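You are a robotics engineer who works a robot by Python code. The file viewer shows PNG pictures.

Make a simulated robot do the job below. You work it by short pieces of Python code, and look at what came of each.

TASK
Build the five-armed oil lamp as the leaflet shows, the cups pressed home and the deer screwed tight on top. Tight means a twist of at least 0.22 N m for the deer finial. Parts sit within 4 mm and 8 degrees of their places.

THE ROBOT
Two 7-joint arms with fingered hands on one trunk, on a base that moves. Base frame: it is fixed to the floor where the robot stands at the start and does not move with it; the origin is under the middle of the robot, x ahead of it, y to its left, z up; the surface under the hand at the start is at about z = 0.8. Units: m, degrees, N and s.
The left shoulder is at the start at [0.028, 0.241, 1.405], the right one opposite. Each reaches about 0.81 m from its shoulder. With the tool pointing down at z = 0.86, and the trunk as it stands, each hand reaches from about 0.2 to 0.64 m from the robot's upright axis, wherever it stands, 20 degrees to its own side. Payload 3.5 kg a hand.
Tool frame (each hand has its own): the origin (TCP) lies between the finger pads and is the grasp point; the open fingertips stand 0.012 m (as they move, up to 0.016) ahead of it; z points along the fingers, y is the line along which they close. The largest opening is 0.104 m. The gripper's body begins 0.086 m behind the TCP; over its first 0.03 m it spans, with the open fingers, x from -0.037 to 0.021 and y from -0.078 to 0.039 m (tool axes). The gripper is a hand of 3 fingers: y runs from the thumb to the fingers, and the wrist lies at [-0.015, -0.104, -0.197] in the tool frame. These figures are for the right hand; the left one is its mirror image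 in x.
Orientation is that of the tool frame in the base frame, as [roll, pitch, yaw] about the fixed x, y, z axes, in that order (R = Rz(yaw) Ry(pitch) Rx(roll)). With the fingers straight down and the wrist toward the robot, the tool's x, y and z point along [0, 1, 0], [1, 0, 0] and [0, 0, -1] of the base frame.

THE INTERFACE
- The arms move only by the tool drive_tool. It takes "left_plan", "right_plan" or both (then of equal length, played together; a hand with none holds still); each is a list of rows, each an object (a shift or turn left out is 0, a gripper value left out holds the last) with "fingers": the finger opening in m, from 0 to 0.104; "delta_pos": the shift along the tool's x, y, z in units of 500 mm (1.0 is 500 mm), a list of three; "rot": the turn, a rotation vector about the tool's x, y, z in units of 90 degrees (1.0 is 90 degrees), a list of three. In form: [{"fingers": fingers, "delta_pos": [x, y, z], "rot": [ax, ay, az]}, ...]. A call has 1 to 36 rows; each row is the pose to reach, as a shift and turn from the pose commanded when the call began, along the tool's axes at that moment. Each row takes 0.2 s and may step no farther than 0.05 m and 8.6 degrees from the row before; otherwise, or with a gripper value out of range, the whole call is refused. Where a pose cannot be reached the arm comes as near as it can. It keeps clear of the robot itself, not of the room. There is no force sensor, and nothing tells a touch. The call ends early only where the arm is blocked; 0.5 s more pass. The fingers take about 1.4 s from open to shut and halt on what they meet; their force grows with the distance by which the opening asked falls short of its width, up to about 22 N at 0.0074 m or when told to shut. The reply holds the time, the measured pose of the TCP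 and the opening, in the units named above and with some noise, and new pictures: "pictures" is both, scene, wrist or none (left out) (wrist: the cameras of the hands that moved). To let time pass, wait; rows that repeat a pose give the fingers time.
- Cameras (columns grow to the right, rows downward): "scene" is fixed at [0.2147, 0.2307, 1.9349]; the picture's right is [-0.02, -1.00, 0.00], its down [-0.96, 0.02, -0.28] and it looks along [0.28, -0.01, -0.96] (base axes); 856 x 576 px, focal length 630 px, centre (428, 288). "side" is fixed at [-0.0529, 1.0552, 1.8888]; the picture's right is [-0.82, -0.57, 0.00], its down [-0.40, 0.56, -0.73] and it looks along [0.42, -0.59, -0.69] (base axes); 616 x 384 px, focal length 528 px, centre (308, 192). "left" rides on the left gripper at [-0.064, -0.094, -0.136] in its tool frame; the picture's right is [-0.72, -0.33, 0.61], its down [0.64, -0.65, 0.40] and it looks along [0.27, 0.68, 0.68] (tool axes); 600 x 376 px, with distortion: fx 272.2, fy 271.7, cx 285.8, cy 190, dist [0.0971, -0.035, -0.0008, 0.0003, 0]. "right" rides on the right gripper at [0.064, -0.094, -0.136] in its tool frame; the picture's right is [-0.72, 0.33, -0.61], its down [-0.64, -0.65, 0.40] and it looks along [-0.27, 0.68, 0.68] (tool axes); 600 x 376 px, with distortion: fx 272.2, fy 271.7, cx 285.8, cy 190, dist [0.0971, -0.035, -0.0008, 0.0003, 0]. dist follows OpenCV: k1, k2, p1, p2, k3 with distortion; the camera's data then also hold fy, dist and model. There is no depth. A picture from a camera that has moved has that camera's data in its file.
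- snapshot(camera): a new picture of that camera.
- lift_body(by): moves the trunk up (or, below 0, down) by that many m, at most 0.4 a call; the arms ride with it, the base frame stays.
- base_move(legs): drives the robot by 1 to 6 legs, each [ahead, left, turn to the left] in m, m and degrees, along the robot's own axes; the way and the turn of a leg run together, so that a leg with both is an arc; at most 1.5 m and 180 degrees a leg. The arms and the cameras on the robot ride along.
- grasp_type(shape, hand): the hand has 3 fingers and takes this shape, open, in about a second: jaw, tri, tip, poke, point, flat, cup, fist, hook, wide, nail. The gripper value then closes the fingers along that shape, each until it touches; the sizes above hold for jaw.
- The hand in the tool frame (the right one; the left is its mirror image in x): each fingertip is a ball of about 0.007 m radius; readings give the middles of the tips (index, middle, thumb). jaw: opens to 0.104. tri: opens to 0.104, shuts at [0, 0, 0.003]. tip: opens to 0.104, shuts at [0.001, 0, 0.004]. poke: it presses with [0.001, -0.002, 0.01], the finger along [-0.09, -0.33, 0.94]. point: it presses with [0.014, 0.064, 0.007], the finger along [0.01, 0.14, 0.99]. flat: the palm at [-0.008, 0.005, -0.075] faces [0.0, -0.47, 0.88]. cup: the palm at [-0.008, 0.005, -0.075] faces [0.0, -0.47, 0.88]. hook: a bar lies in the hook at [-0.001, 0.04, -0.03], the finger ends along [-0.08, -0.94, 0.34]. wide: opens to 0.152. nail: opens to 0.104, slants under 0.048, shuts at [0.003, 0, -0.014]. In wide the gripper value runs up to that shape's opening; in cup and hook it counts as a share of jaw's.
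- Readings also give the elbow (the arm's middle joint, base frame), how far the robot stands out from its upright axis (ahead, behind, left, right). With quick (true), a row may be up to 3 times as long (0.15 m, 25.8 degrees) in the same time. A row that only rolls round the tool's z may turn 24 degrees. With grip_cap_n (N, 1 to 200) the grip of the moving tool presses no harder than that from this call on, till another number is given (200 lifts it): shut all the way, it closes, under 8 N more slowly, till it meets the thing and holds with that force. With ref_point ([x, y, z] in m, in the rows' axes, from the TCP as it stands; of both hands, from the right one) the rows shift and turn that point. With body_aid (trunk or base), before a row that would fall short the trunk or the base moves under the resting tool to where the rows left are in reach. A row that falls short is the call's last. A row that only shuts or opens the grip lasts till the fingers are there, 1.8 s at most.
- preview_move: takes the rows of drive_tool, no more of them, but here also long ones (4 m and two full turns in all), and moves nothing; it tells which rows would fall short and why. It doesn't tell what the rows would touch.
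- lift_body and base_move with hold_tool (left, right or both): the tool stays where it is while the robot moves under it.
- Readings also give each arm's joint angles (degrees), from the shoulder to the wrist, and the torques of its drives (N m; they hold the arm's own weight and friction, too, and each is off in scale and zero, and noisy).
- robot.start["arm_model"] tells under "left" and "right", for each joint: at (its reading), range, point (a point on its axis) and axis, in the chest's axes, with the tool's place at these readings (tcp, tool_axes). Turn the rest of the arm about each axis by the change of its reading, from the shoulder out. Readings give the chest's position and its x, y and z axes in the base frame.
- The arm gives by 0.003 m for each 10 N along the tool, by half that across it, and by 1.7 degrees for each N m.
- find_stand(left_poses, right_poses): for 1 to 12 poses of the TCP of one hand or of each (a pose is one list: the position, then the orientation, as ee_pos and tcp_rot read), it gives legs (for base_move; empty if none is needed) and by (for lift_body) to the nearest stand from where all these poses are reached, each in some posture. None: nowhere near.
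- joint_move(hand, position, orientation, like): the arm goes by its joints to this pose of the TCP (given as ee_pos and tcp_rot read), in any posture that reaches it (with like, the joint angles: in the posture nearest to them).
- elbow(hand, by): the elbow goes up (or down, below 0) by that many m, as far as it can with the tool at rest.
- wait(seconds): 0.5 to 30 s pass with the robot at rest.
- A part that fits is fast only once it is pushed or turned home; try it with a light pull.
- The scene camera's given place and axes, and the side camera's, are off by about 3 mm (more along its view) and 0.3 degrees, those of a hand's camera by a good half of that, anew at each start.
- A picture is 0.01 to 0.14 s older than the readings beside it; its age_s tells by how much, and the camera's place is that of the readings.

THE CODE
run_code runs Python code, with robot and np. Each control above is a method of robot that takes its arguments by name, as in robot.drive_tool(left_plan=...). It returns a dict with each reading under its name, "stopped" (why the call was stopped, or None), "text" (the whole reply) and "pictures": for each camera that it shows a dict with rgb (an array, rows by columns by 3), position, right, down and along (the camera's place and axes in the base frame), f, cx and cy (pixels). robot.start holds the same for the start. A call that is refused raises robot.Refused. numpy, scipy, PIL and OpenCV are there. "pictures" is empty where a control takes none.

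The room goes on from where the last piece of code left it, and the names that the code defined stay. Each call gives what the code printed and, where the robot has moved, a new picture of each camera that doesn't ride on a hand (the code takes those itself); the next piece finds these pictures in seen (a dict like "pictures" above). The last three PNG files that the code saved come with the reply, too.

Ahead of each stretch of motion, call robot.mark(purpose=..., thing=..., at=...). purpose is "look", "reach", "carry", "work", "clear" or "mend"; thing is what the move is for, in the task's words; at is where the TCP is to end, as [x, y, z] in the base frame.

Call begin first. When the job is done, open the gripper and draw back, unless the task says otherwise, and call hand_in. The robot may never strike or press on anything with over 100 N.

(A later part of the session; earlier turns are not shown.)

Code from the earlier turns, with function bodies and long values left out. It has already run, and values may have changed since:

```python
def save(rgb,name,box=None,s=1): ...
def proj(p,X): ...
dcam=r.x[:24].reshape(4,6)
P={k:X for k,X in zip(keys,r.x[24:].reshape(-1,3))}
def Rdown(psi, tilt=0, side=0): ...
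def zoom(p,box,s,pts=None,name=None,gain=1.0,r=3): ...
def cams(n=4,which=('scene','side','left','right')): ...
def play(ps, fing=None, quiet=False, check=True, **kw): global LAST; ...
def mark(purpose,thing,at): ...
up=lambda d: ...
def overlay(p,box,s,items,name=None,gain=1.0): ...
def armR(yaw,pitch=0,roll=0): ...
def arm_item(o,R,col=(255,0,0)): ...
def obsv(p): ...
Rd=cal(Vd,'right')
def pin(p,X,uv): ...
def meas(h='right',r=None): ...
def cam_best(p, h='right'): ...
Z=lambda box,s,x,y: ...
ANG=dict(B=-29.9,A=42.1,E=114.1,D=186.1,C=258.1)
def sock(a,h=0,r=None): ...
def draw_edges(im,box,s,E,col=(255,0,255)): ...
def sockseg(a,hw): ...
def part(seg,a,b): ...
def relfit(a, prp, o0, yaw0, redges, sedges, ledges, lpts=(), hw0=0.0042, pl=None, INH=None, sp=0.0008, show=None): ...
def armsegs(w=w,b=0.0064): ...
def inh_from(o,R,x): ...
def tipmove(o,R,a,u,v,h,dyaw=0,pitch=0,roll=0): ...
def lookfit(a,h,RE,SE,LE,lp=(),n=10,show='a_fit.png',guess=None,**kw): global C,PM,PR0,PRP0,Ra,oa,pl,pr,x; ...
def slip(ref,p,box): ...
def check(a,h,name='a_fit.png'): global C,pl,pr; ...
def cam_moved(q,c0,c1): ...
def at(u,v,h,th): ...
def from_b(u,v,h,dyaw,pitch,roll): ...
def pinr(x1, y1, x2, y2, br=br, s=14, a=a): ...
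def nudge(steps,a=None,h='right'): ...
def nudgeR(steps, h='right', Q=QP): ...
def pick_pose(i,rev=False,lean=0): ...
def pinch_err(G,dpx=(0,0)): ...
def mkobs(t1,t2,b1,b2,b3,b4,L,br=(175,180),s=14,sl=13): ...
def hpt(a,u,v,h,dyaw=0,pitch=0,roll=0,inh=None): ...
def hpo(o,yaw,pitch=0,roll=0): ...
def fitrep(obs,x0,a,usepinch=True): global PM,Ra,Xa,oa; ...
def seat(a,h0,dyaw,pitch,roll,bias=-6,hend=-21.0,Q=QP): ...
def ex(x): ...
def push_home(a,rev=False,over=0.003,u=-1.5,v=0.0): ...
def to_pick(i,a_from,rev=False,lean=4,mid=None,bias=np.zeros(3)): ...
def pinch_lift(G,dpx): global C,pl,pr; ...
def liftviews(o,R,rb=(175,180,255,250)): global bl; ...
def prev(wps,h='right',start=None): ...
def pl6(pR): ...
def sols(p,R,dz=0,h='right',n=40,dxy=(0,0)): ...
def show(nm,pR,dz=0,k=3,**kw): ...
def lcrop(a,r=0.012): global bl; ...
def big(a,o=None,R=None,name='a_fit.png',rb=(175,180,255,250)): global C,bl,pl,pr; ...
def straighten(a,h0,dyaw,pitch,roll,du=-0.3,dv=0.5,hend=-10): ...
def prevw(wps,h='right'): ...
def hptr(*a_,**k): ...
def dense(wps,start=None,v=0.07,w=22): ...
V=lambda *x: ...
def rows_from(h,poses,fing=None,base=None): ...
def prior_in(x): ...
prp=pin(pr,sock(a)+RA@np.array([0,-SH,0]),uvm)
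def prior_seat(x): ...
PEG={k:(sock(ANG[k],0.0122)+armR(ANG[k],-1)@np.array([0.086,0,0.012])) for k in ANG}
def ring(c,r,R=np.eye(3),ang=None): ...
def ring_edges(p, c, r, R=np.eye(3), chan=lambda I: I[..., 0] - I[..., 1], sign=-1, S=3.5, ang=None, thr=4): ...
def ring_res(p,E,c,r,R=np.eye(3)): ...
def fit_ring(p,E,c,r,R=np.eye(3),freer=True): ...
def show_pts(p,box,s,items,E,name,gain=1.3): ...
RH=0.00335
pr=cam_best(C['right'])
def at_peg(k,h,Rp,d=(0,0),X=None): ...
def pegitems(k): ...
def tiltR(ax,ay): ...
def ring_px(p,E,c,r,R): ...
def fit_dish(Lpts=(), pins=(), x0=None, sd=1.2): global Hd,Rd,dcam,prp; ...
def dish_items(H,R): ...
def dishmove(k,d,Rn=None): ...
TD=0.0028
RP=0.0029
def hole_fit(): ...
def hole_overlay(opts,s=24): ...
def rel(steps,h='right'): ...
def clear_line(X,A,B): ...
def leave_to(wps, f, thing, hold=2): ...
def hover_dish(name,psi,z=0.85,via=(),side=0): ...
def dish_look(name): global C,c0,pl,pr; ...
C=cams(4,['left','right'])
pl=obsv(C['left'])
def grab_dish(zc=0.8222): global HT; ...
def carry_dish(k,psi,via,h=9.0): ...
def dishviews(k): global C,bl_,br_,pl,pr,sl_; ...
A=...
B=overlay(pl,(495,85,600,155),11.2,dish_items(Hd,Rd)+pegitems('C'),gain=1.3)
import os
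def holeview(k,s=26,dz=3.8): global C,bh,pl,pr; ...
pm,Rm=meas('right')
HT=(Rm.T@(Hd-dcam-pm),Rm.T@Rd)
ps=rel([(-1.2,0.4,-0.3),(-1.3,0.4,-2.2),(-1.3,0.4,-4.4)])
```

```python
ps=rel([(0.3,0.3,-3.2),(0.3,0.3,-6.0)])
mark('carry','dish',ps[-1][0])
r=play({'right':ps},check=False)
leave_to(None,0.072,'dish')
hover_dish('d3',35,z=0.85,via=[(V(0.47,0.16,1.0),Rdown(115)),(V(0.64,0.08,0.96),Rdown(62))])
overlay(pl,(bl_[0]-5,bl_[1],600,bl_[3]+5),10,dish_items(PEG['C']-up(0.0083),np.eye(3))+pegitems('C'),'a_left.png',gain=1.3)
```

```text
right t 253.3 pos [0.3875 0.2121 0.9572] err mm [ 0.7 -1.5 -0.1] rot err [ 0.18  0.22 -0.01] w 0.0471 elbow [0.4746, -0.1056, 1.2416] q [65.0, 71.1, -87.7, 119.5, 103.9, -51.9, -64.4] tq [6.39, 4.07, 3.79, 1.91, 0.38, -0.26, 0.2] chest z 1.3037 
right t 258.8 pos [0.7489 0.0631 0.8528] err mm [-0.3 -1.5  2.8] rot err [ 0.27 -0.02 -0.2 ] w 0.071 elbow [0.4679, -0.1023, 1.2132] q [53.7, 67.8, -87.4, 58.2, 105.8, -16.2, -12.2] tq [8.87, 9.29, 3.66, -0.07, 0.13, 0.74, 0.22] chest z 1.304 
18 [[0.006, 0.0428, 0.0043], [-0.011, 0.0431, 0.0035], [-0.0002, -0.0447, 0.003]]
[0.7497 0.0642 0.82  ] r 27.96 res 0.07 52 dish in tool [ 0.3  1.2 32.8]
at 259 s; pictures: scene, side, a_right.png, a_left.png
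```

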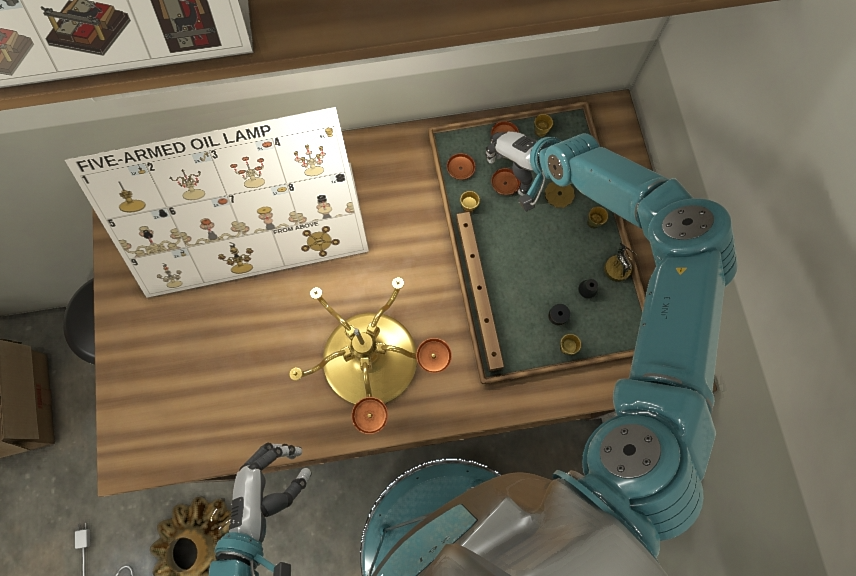

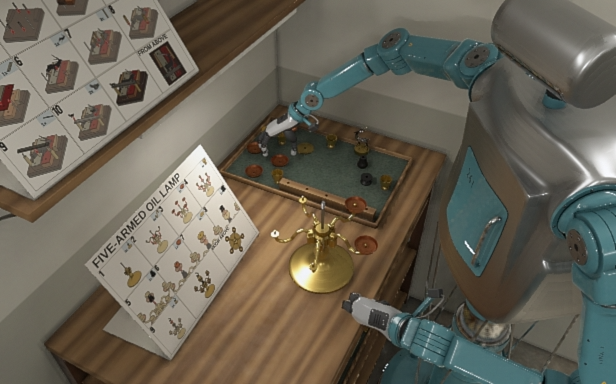

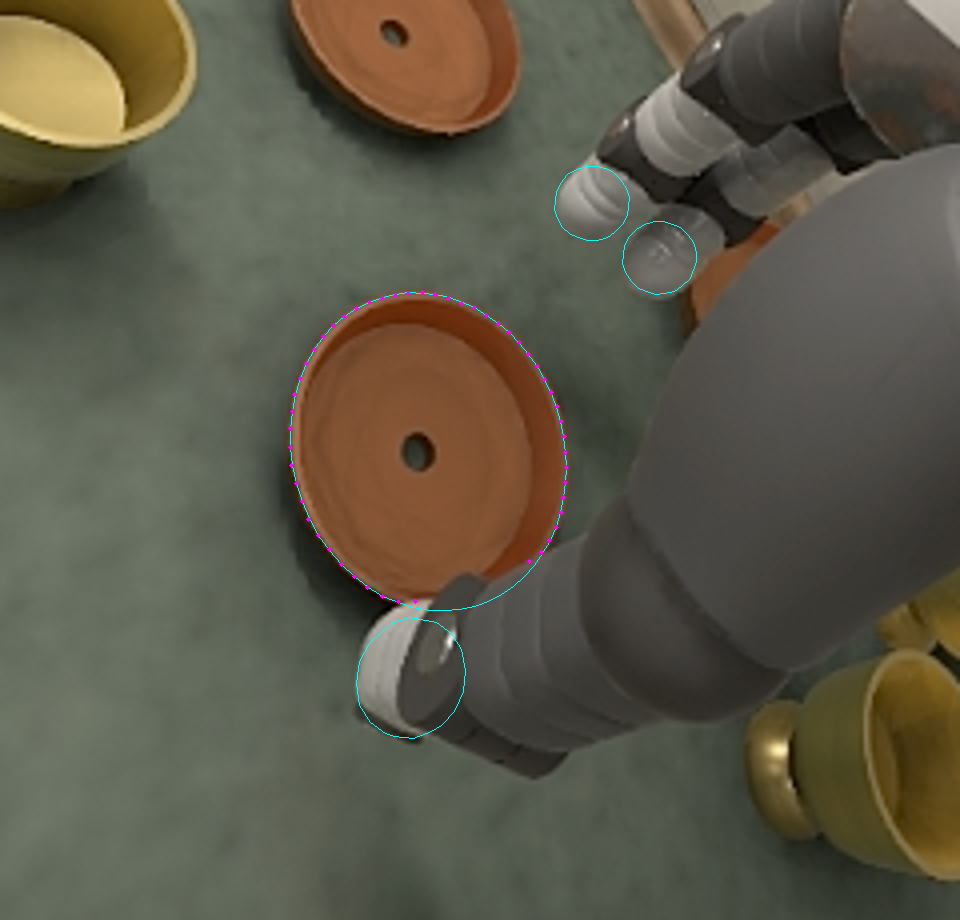

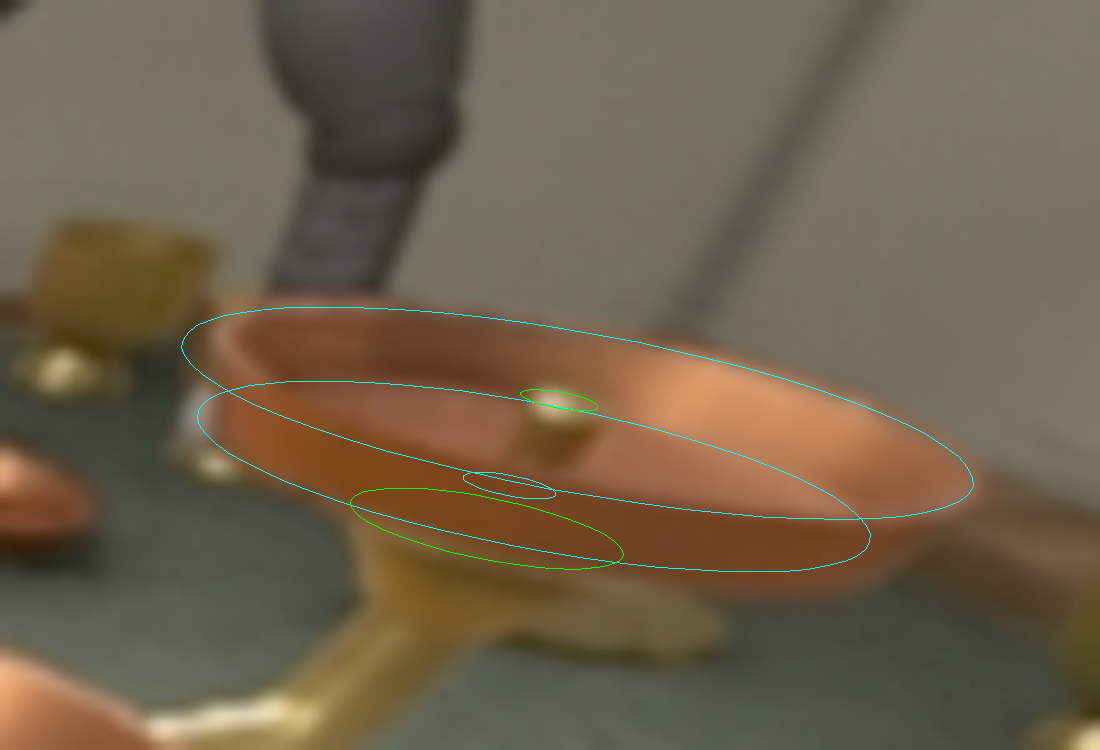

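```python
grab_dish()
HT=(np.array([-0.0018,0.001,0.0105]),np.diag([1,-1,-1.]))
carry_dish('B',45,[(V(0.70,0.09,0.925),Rdown(37)),(V(0.58,0.21,0.995),Rdown(43))],h=8)
```

```text
right t 260.0 pos [0.7481 0.0653 0.8212] err mm [-1.  -1.6  0.9] rot err [ 0.25  0.   -0.09] w 0.0654 elbow [0.4643, -0.0853, 1.1891] q [47.5, 62.6, -81.1, 50.8, 112.6, -15.7, -22.3] tq [8.35, 9.29, 3.85, -0.53, 0.27, 0.63, 0.16] chest z 1.304 
right t 261.3 pos [0.7481 0.0652 0.821 ] err mm [-1.  -1.7  0.7] rot err [ 0.25  0.   -0.15] w 0.0475 elbow [0.4643, -0.0853, 1.1891] q [47.5, 62.6, -81.1, 50.8, 112.6, -15.7, -22.3] tq [8.59, 9.65, 3.67, -0.29, 0.21, 0.61, 0.19] chest z 1.304 
tips [[0.0059, 0.0297, 0.0043], [-0.011, 0.0301, 0.0037], [0.0, -0.0321, 0.0027]]
right t 265.0 pos [0.5113 0.2703 0.9721] err mm [-0.3 -0.4 -1.4] rot err [ 0.01 -0.09 -0.09] w 0.0462 elbow [0.4802, -0.0828, 1.243] q [68.3, 66.6, -89.7, 123.9, 32.7, -60.5, 71.3] tq [8.65, 3.82, 5.04, 2.28, -0.23, 0.31, 0.18] chest z 1.3049 
16 [[0.0059, 0.0297, 0.0043], [-0.011, 0.0301, 0.0037], [0.0009, -0.0323, 0.0032]]
[403  62 473 111] 17
at 265 s; pictures: scene, side, a_right.png, a_left.png
```

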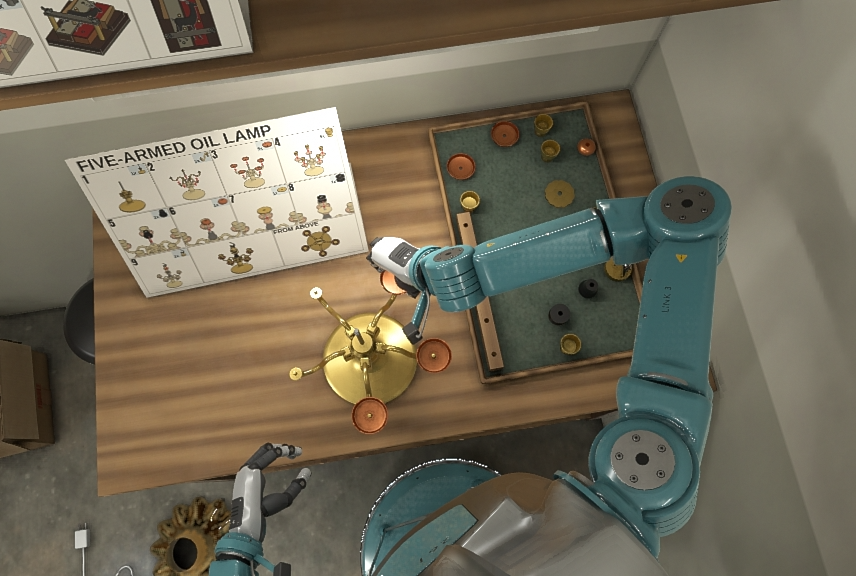

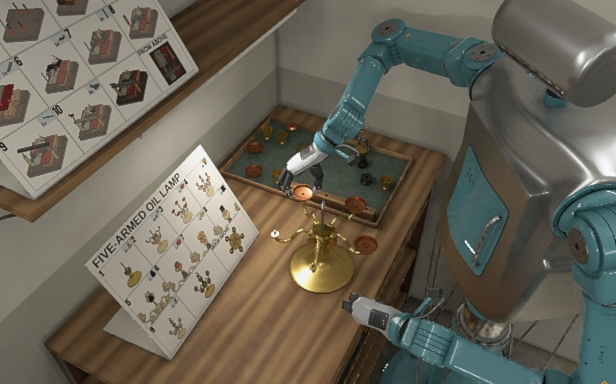

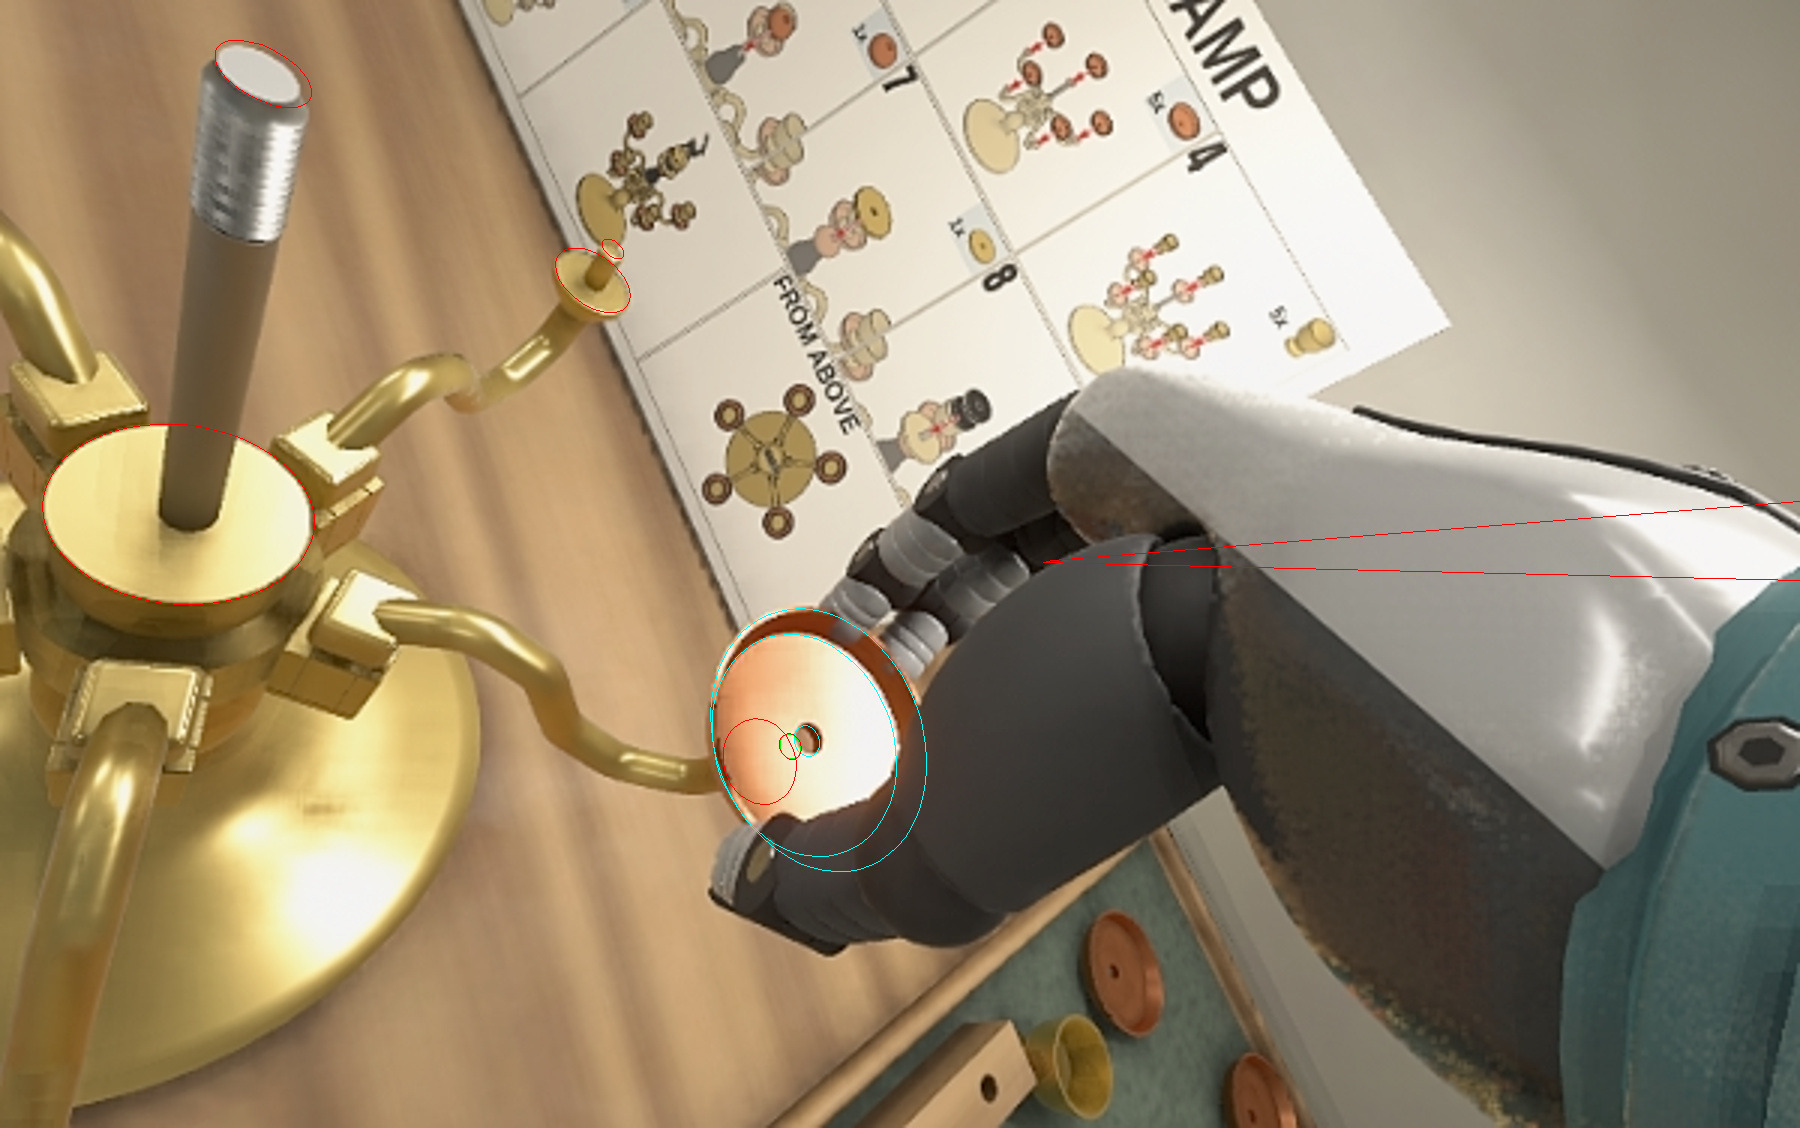

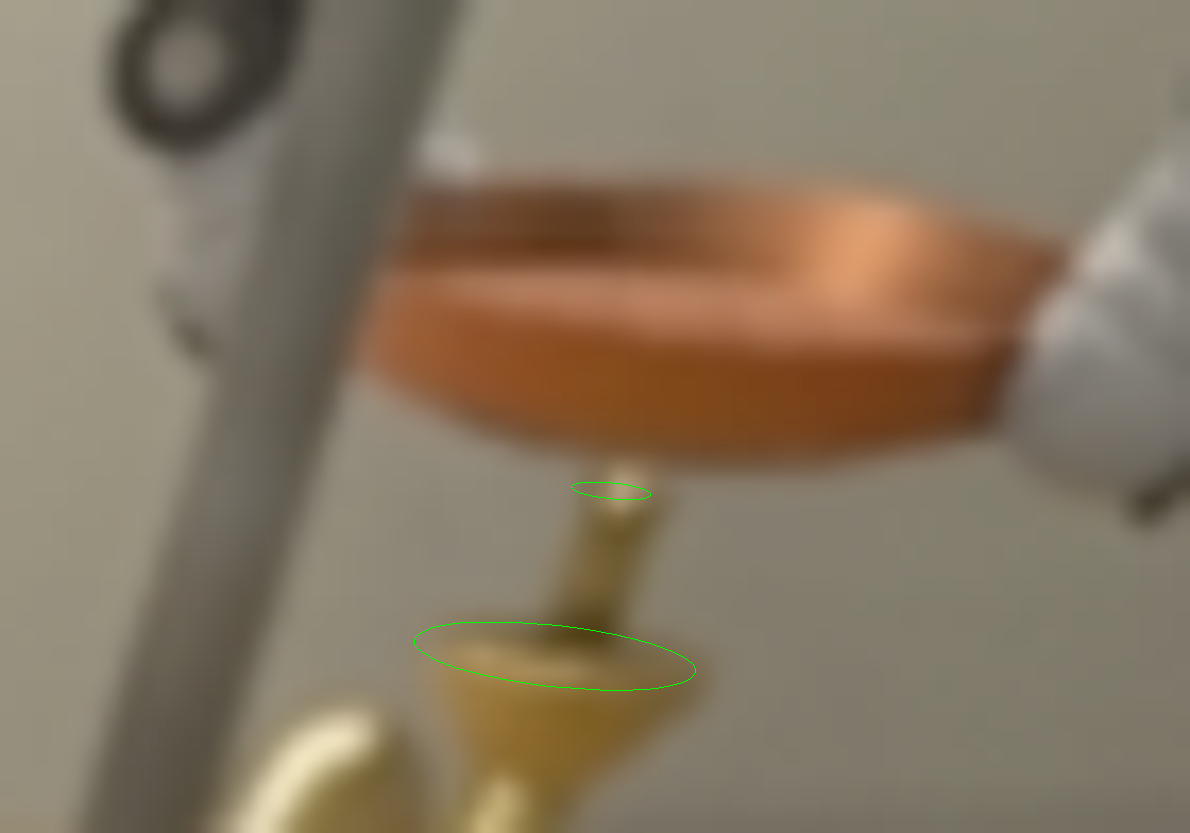

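```python
pl=pin(pl,PEG['B']-up(0.006),Z(bl_[:2],sl_,601,568))
Lp=[Z(bl_[:2],sl_,*u) for u in [(480,187),(700,182),(900,202),(1050,240),(450,300),(650,333),(850,349),(1000,343)]]
E=fit_dish(Lp,pins=[(P['foot'],proj(pr,P['foot'])[0]+[0.0,0.0],0.8),(PEG['A']-up(0.0125),np.array([593,284])/3,1.5)])
print('hole - peg',((Hd-PEG['B'])*1000).round(1),'tilt',np.degrees(Rd[:2,2]).round(1))
show_pts(prp,(100,170,340,330),5,dish_items(Hd,Rd)+pegitems('B')+[arm_item(sock(ANG[j],0.0122),armR(ANG[j],-1)) for j in 'B'],E,'a_fit.png')
pm,Rm=meas('right'); HT=(Rm.T@(Hd-dcam-pm),Rm.T@Rd)
if np.abs(Hd-PEG['B'])[:2].max()<0.005 and 0.005<(Hd-PEG['B'])[2]<0.012:
    ps=[dishmove('B',(0,0,6)),dishmove('B',(0,0,4.0))]
    mark('carry','dish',ps[-1][0])
    r=play({'right':ps},check=False); holeview('B')
```

```text
cam offset [-0.1 -0.8  1.8] hole in tool [-2.   1.7 10.4] normal in tool [ 1.5 -0.8] rms 0.52
hole - peg [ 0.3 -0.8  8.5] tilt [-1.7  0.5]
right t 266.0 pos [0.5113 0.2701 0.9684] err mm [-0.1 -1.5 -0.5] rot err [-0.05 -0.09 -0.12] w 0.0471 elbow [0.479, -0.0812, 1.2403] q [67.8, 66.4, -89.9, 123.4, 32.1, -60.0, 71.5] tq [8.74, 3.13, 5.01, 2.21, -0.27, 0.29, 0.19] chest z 1.3049 
hole moved in hand, px [-0.  -0.3]
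px per mm x,y,z [[1.18, -0.22], [-0.39, -1.48], [0.87, -0.41]]
at 266 s; pictures: scene, side, a_fit.png, a_right.png, a_left.png
```

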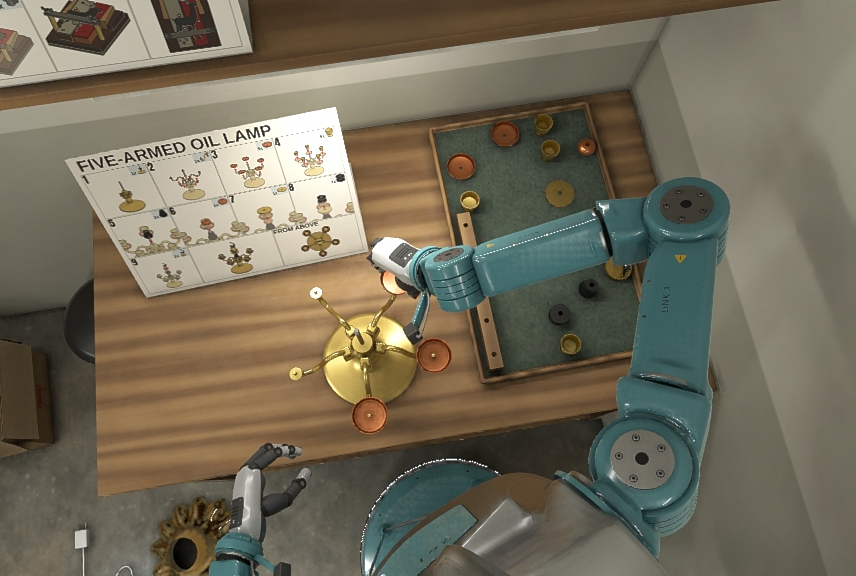

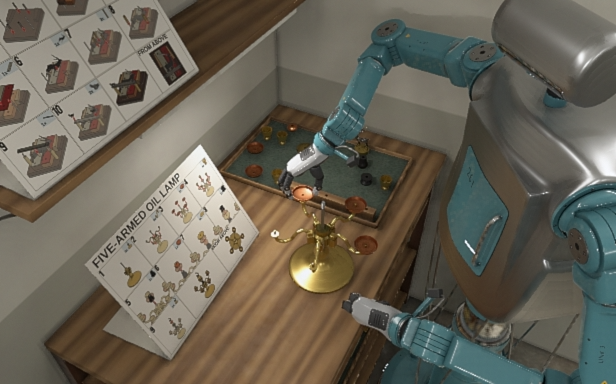

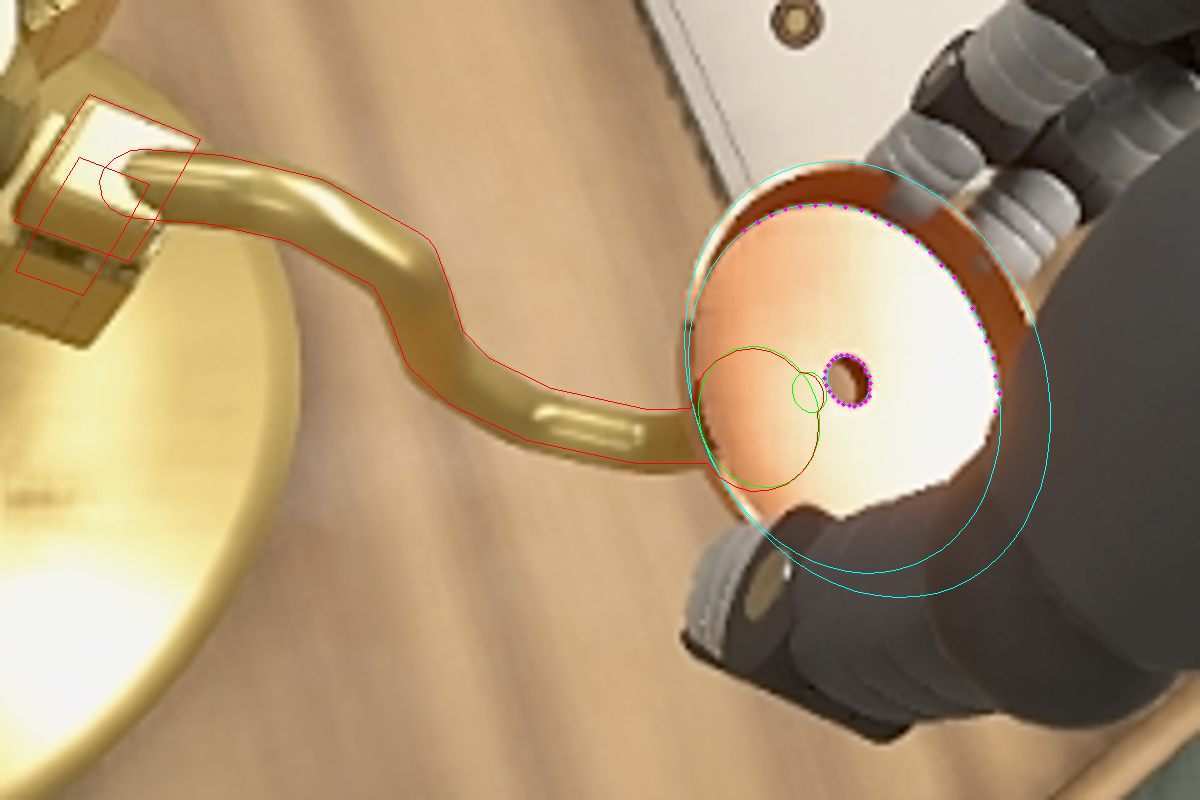

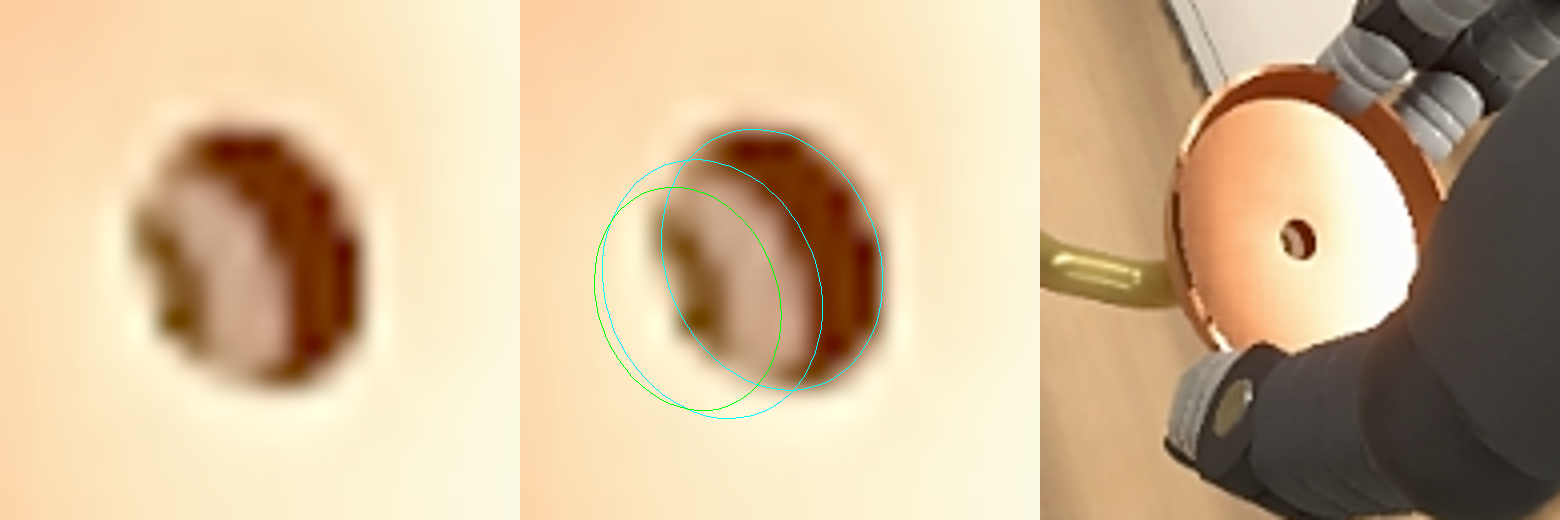

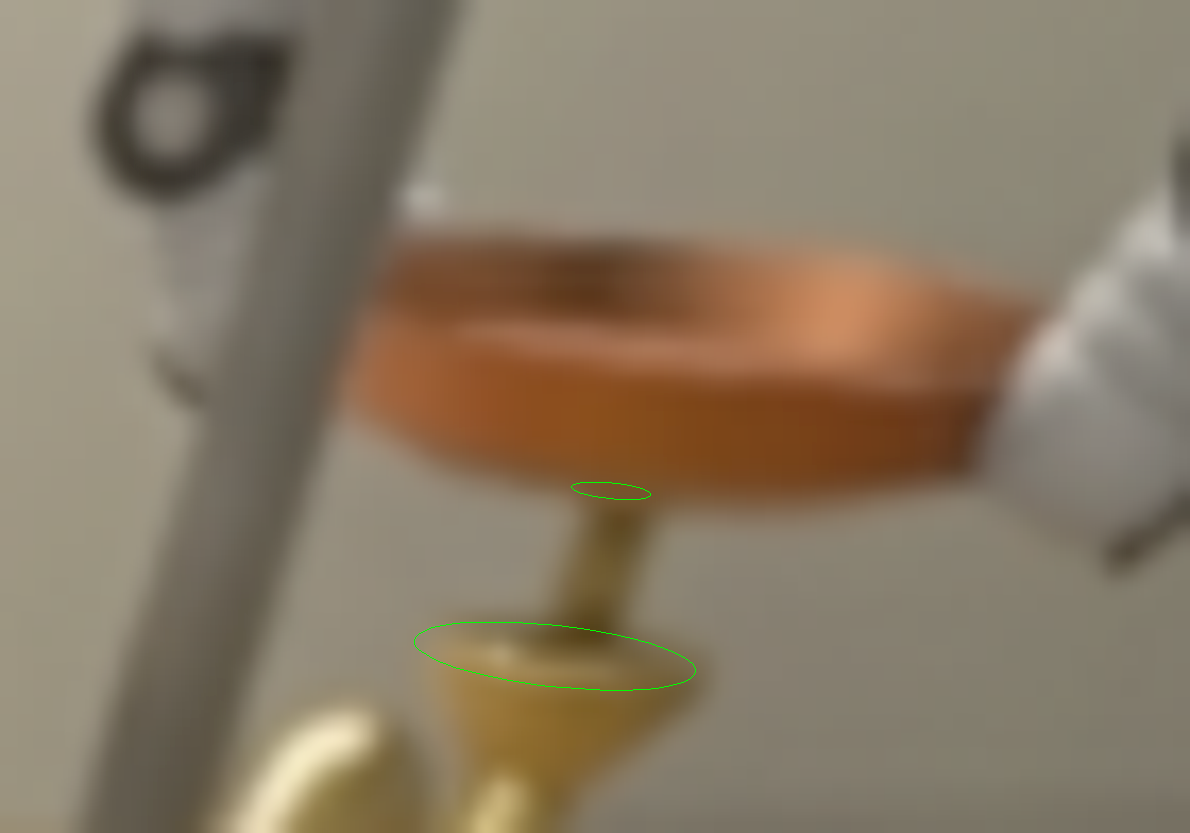

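```python
ps=rel([(-1.4,-0.4,-0.6),(-1.5,-0.4,-2.5),(-1.5,-0.4,-4.6)])
r=play({'right':ps},check=False); holeview('B',dz=0)
```

```text
right t 267.1 pos [0.5095 0.2709 0.9661] err mm [-0.3 -0.3  1.8] rot err [ 0.03 -0.08 -0.15] w 0.0448 elbow [0.4825, -0.0782, 1.2379] q [67.4, 66.0, -89.9, 123.3, 31.5, -60.1, 72.0] tq [8.72, 3.57, 4.81, 2.18, -0.21, 0.33, 0.18] chest z 1.3049 
hole moved in hand, px [ 0.4 -0.2]
px per mm x,y,z [[1.17, -0.22], [-0.39, -1.48], [0.87, -0.41]]
at 267 s; pictures: scene, side, a_right.png, a_left.png
```

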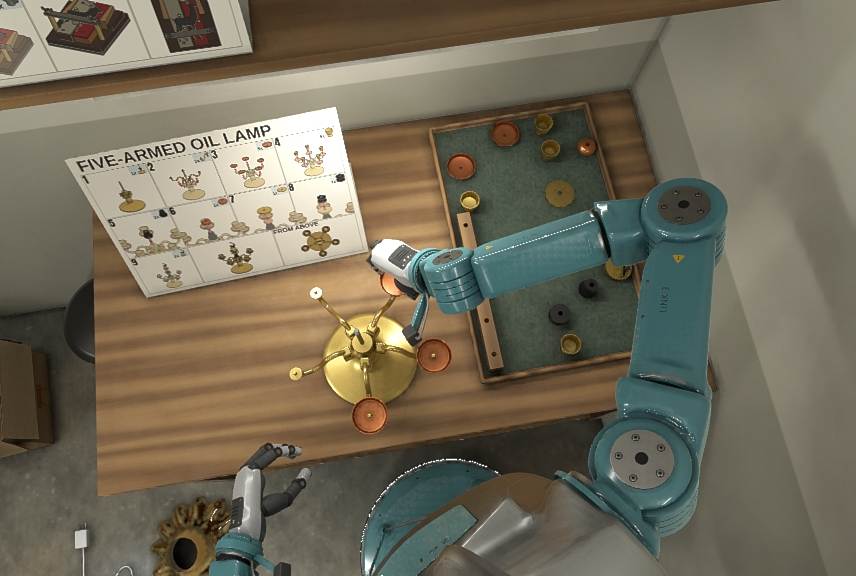

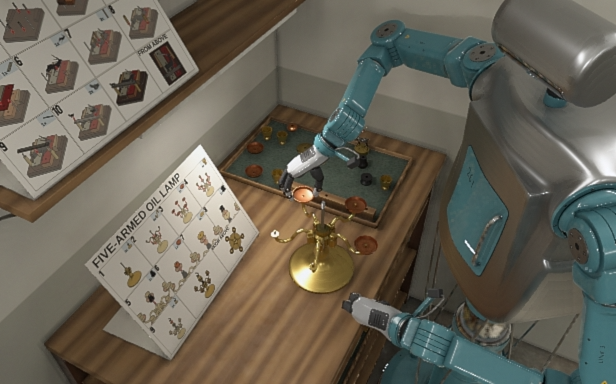

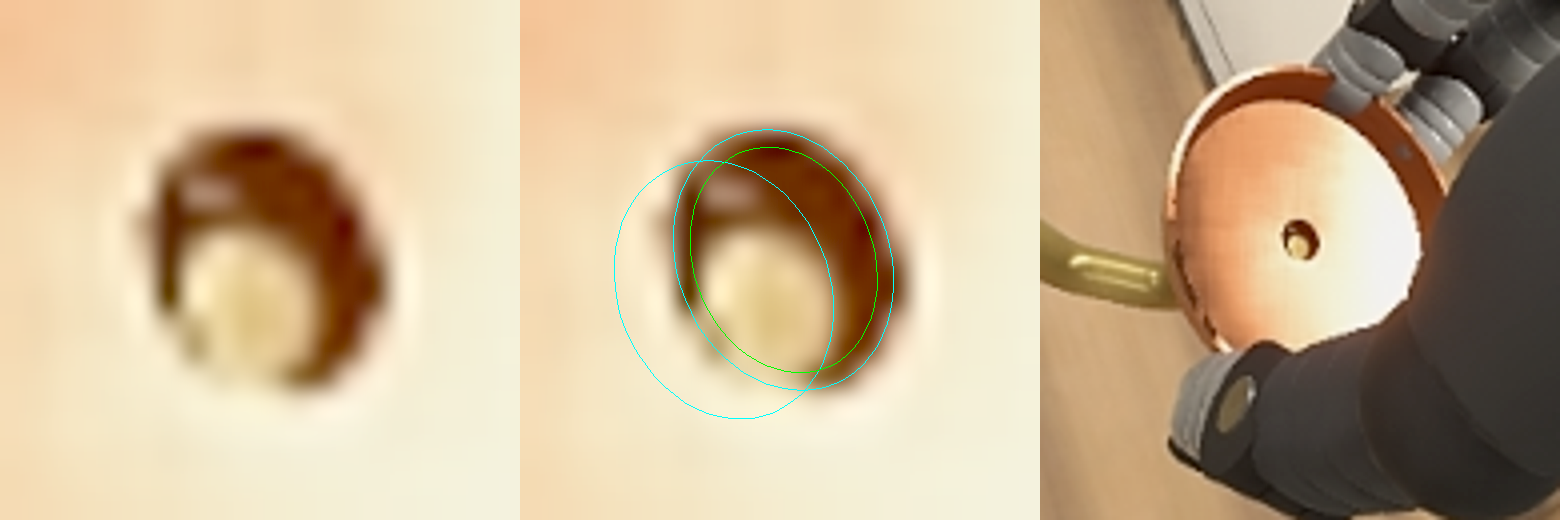

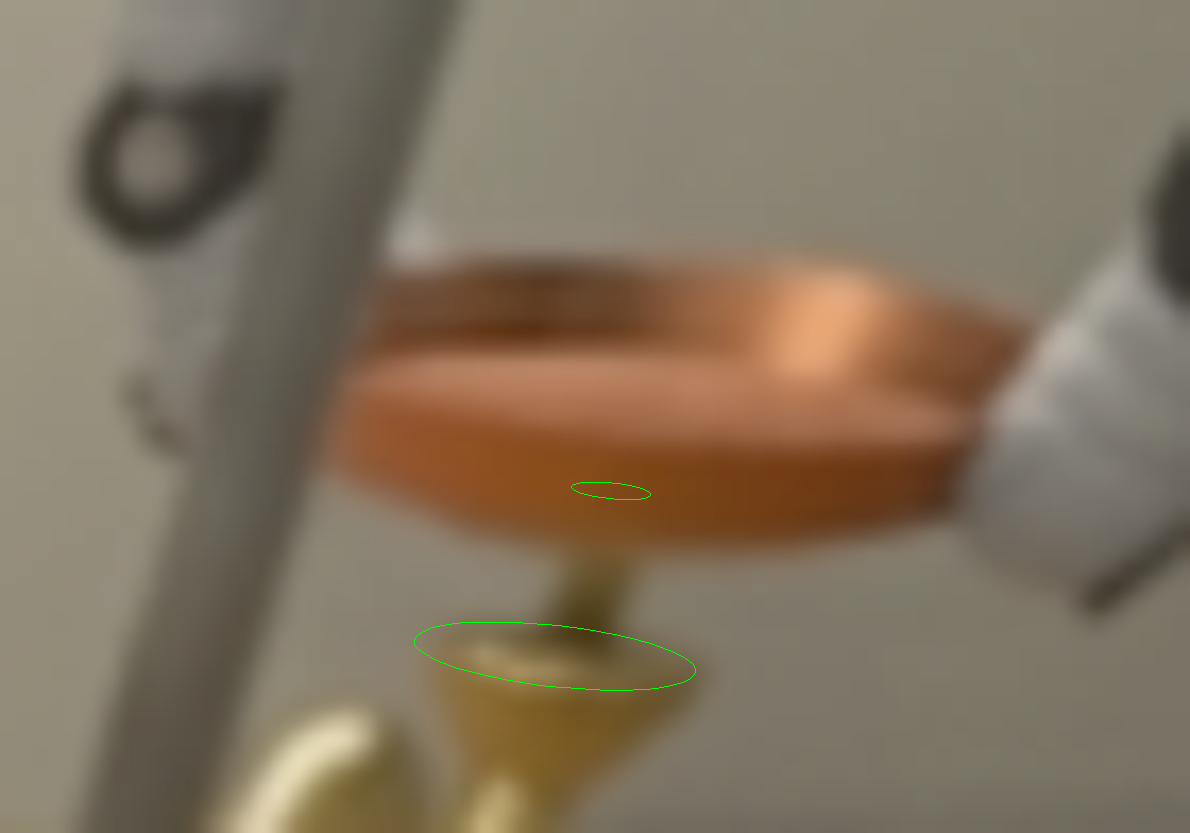

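```python
ps=rel([(0,-1.0,-0.5),(0,-1.2,-2.2),(0,-1.2,-4.2)])
r=play({'right':ps},check=False); holeview('B',dz=-2)
```

```text
right t 268.3 pos [0.5105 0.27   0.9613] err mm [ 0.7 -0.   1.2] rot err [-0.08 -0.09 -0.13] w 0.0453 elbow [0.4766, -0.0827, 1.2392] q [66.8, 66.0, -90.1, 122.9, 30.7, -59.5, 72.2] tq [8.37, 3.08, 4.91, 2.16, -0.22, 0.37, 0.17] chest z 1.3049 
hole moved in hand, px [ 1.2 -1.1]
px per mm x,y,z [[1.17, -0.22], [-0.39, -1.47], [0.87, -0.41]]
at 268 s; pictures: scene, side, a_right.png, a_left.png
```

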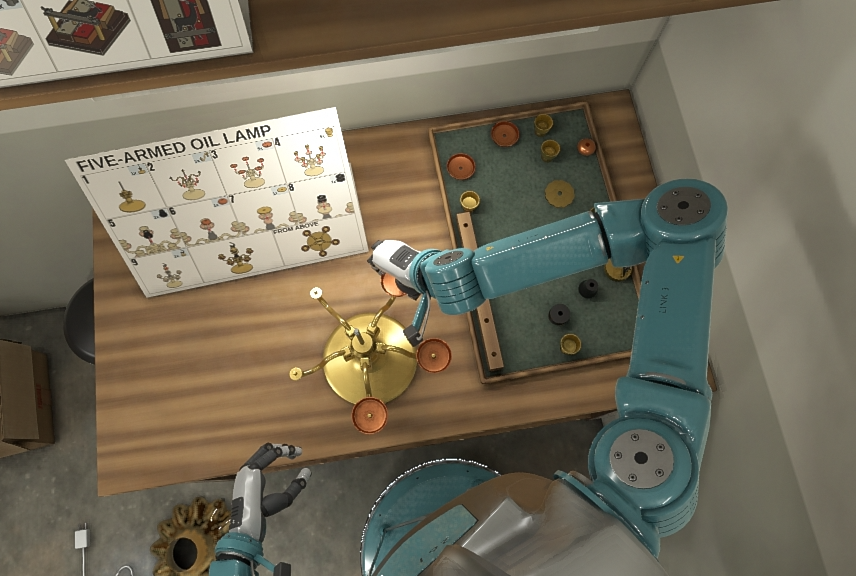

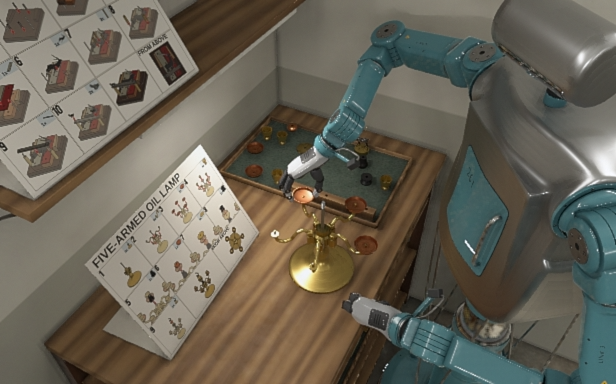

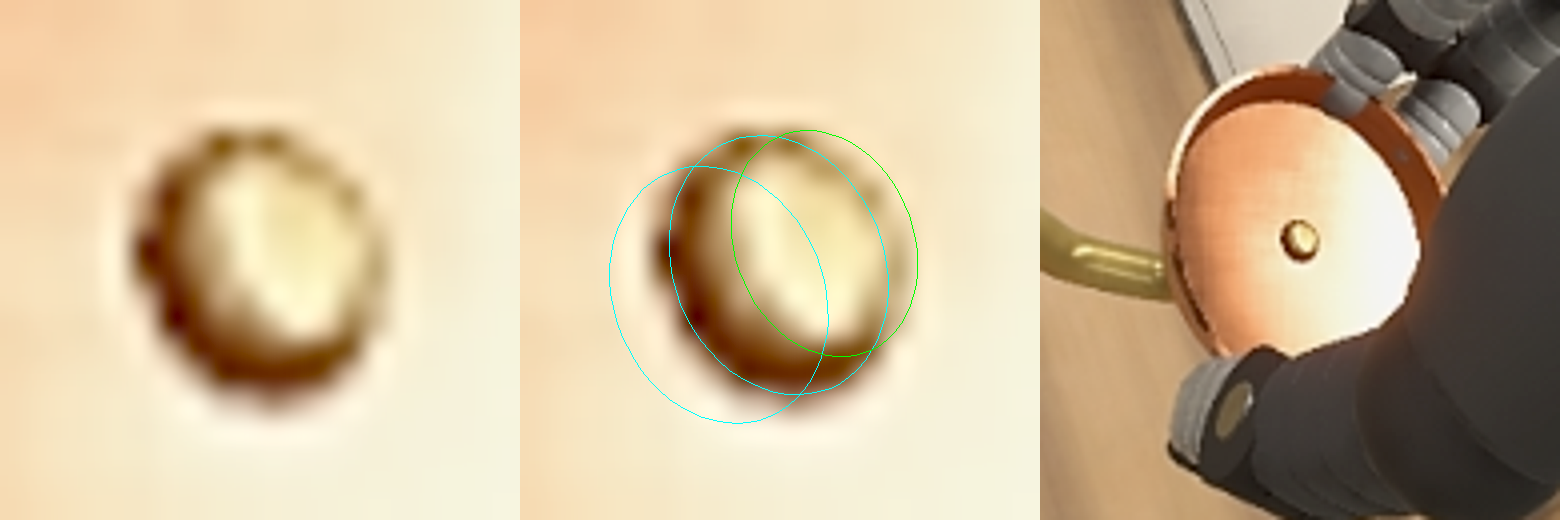

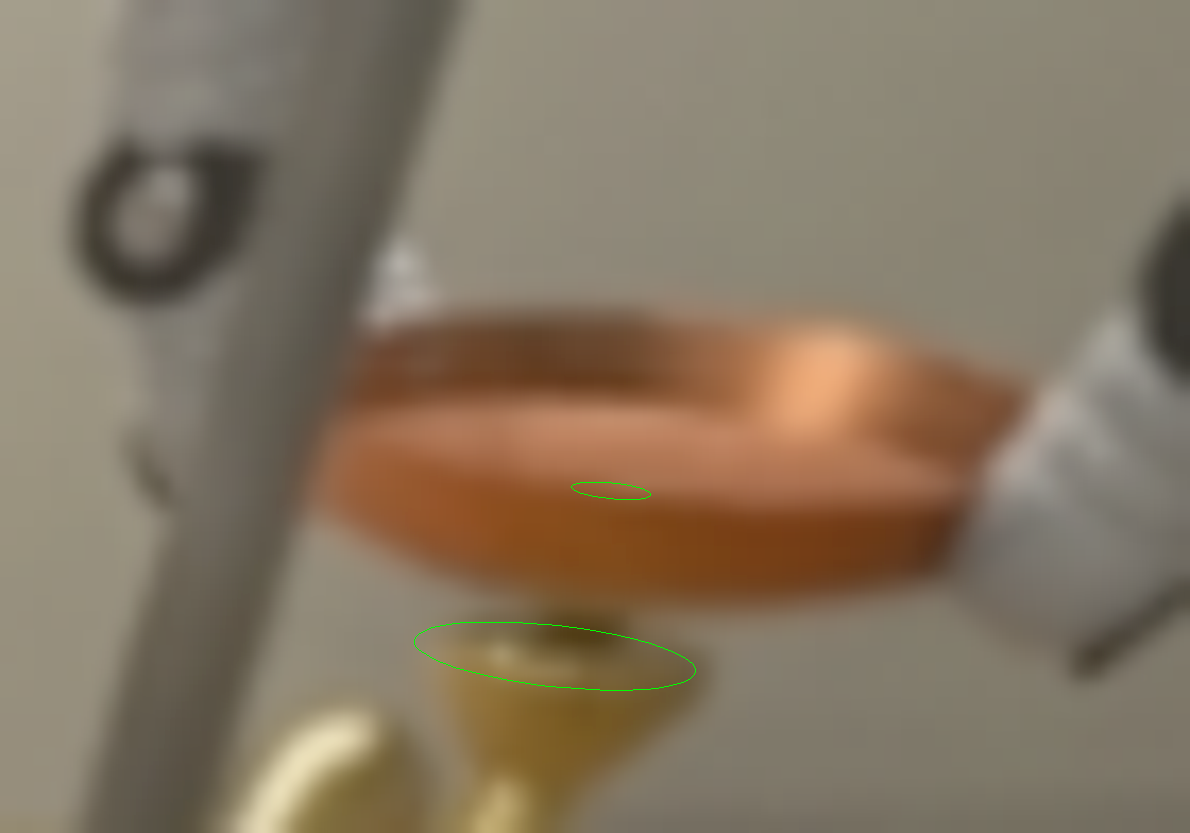

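```python
ps=rel([(0.2,0.3,-3.4),(0.2,0.3,-6.6)])
mark('carry','dish',ps[-1][0])
r=play({'right':ps},check=False)
leave_to(None,0.072,'dish')
hover_dish('d1',22,z=0.85,via=[(V(0.59,0.205,0.99),Rdown(40)),(V(0.71,0.155,0.945),Rdown(28))])
overlay(pl,bl_,sl_,dish_items(PEG['B']-up(0.0083),np.eye(3))+pegitems('B'),'a_left.png',gain=1.3)
```

```text
right t 269.2 pos [0.51   0.27   0.9541] err mm [-0.  -0.3  0.6] rot err [-0.   -0.07 -0.1 ] w 0.0451 elbow [0.4788, -0.078, 1.2334] q [65.9, 65.6, -90.3, 122.1, 29.7, -58.9, 72.6] tq [7.92, 2.76, 4.69, 2.32, -0.23, 0.38, 0.23] chest z 1.3049 
right t 273.6 pos [0.7869 0.1491 0.8489] err mm [ 2.6 -1.6 -1.1] rot err [ 0.24 -0.07 -0.24] w 0.0757 elbow [0.4825, -0.0153, 1.1907] q [61.2, 51.1, -89.4, 43.7, 75.2, -23.0, 27.7] tq [11.88, 6.6, 3.16, 0.1, 0.03, 0.7, 0.2] chest z 1.3036 
14 [[0.0065, 0.0432, 0.004], [-0.0114, 0.0425, 0.0044], [-0.0003, -0.045, 0.0031]]
[0.7851 0.1492 0.82  ] r 27.81 res 0.1 47 dish in tool [ 0.6 -1.7 28.9]
at 274 s; pictures: scene, side, a_right.png, a_left.png
```

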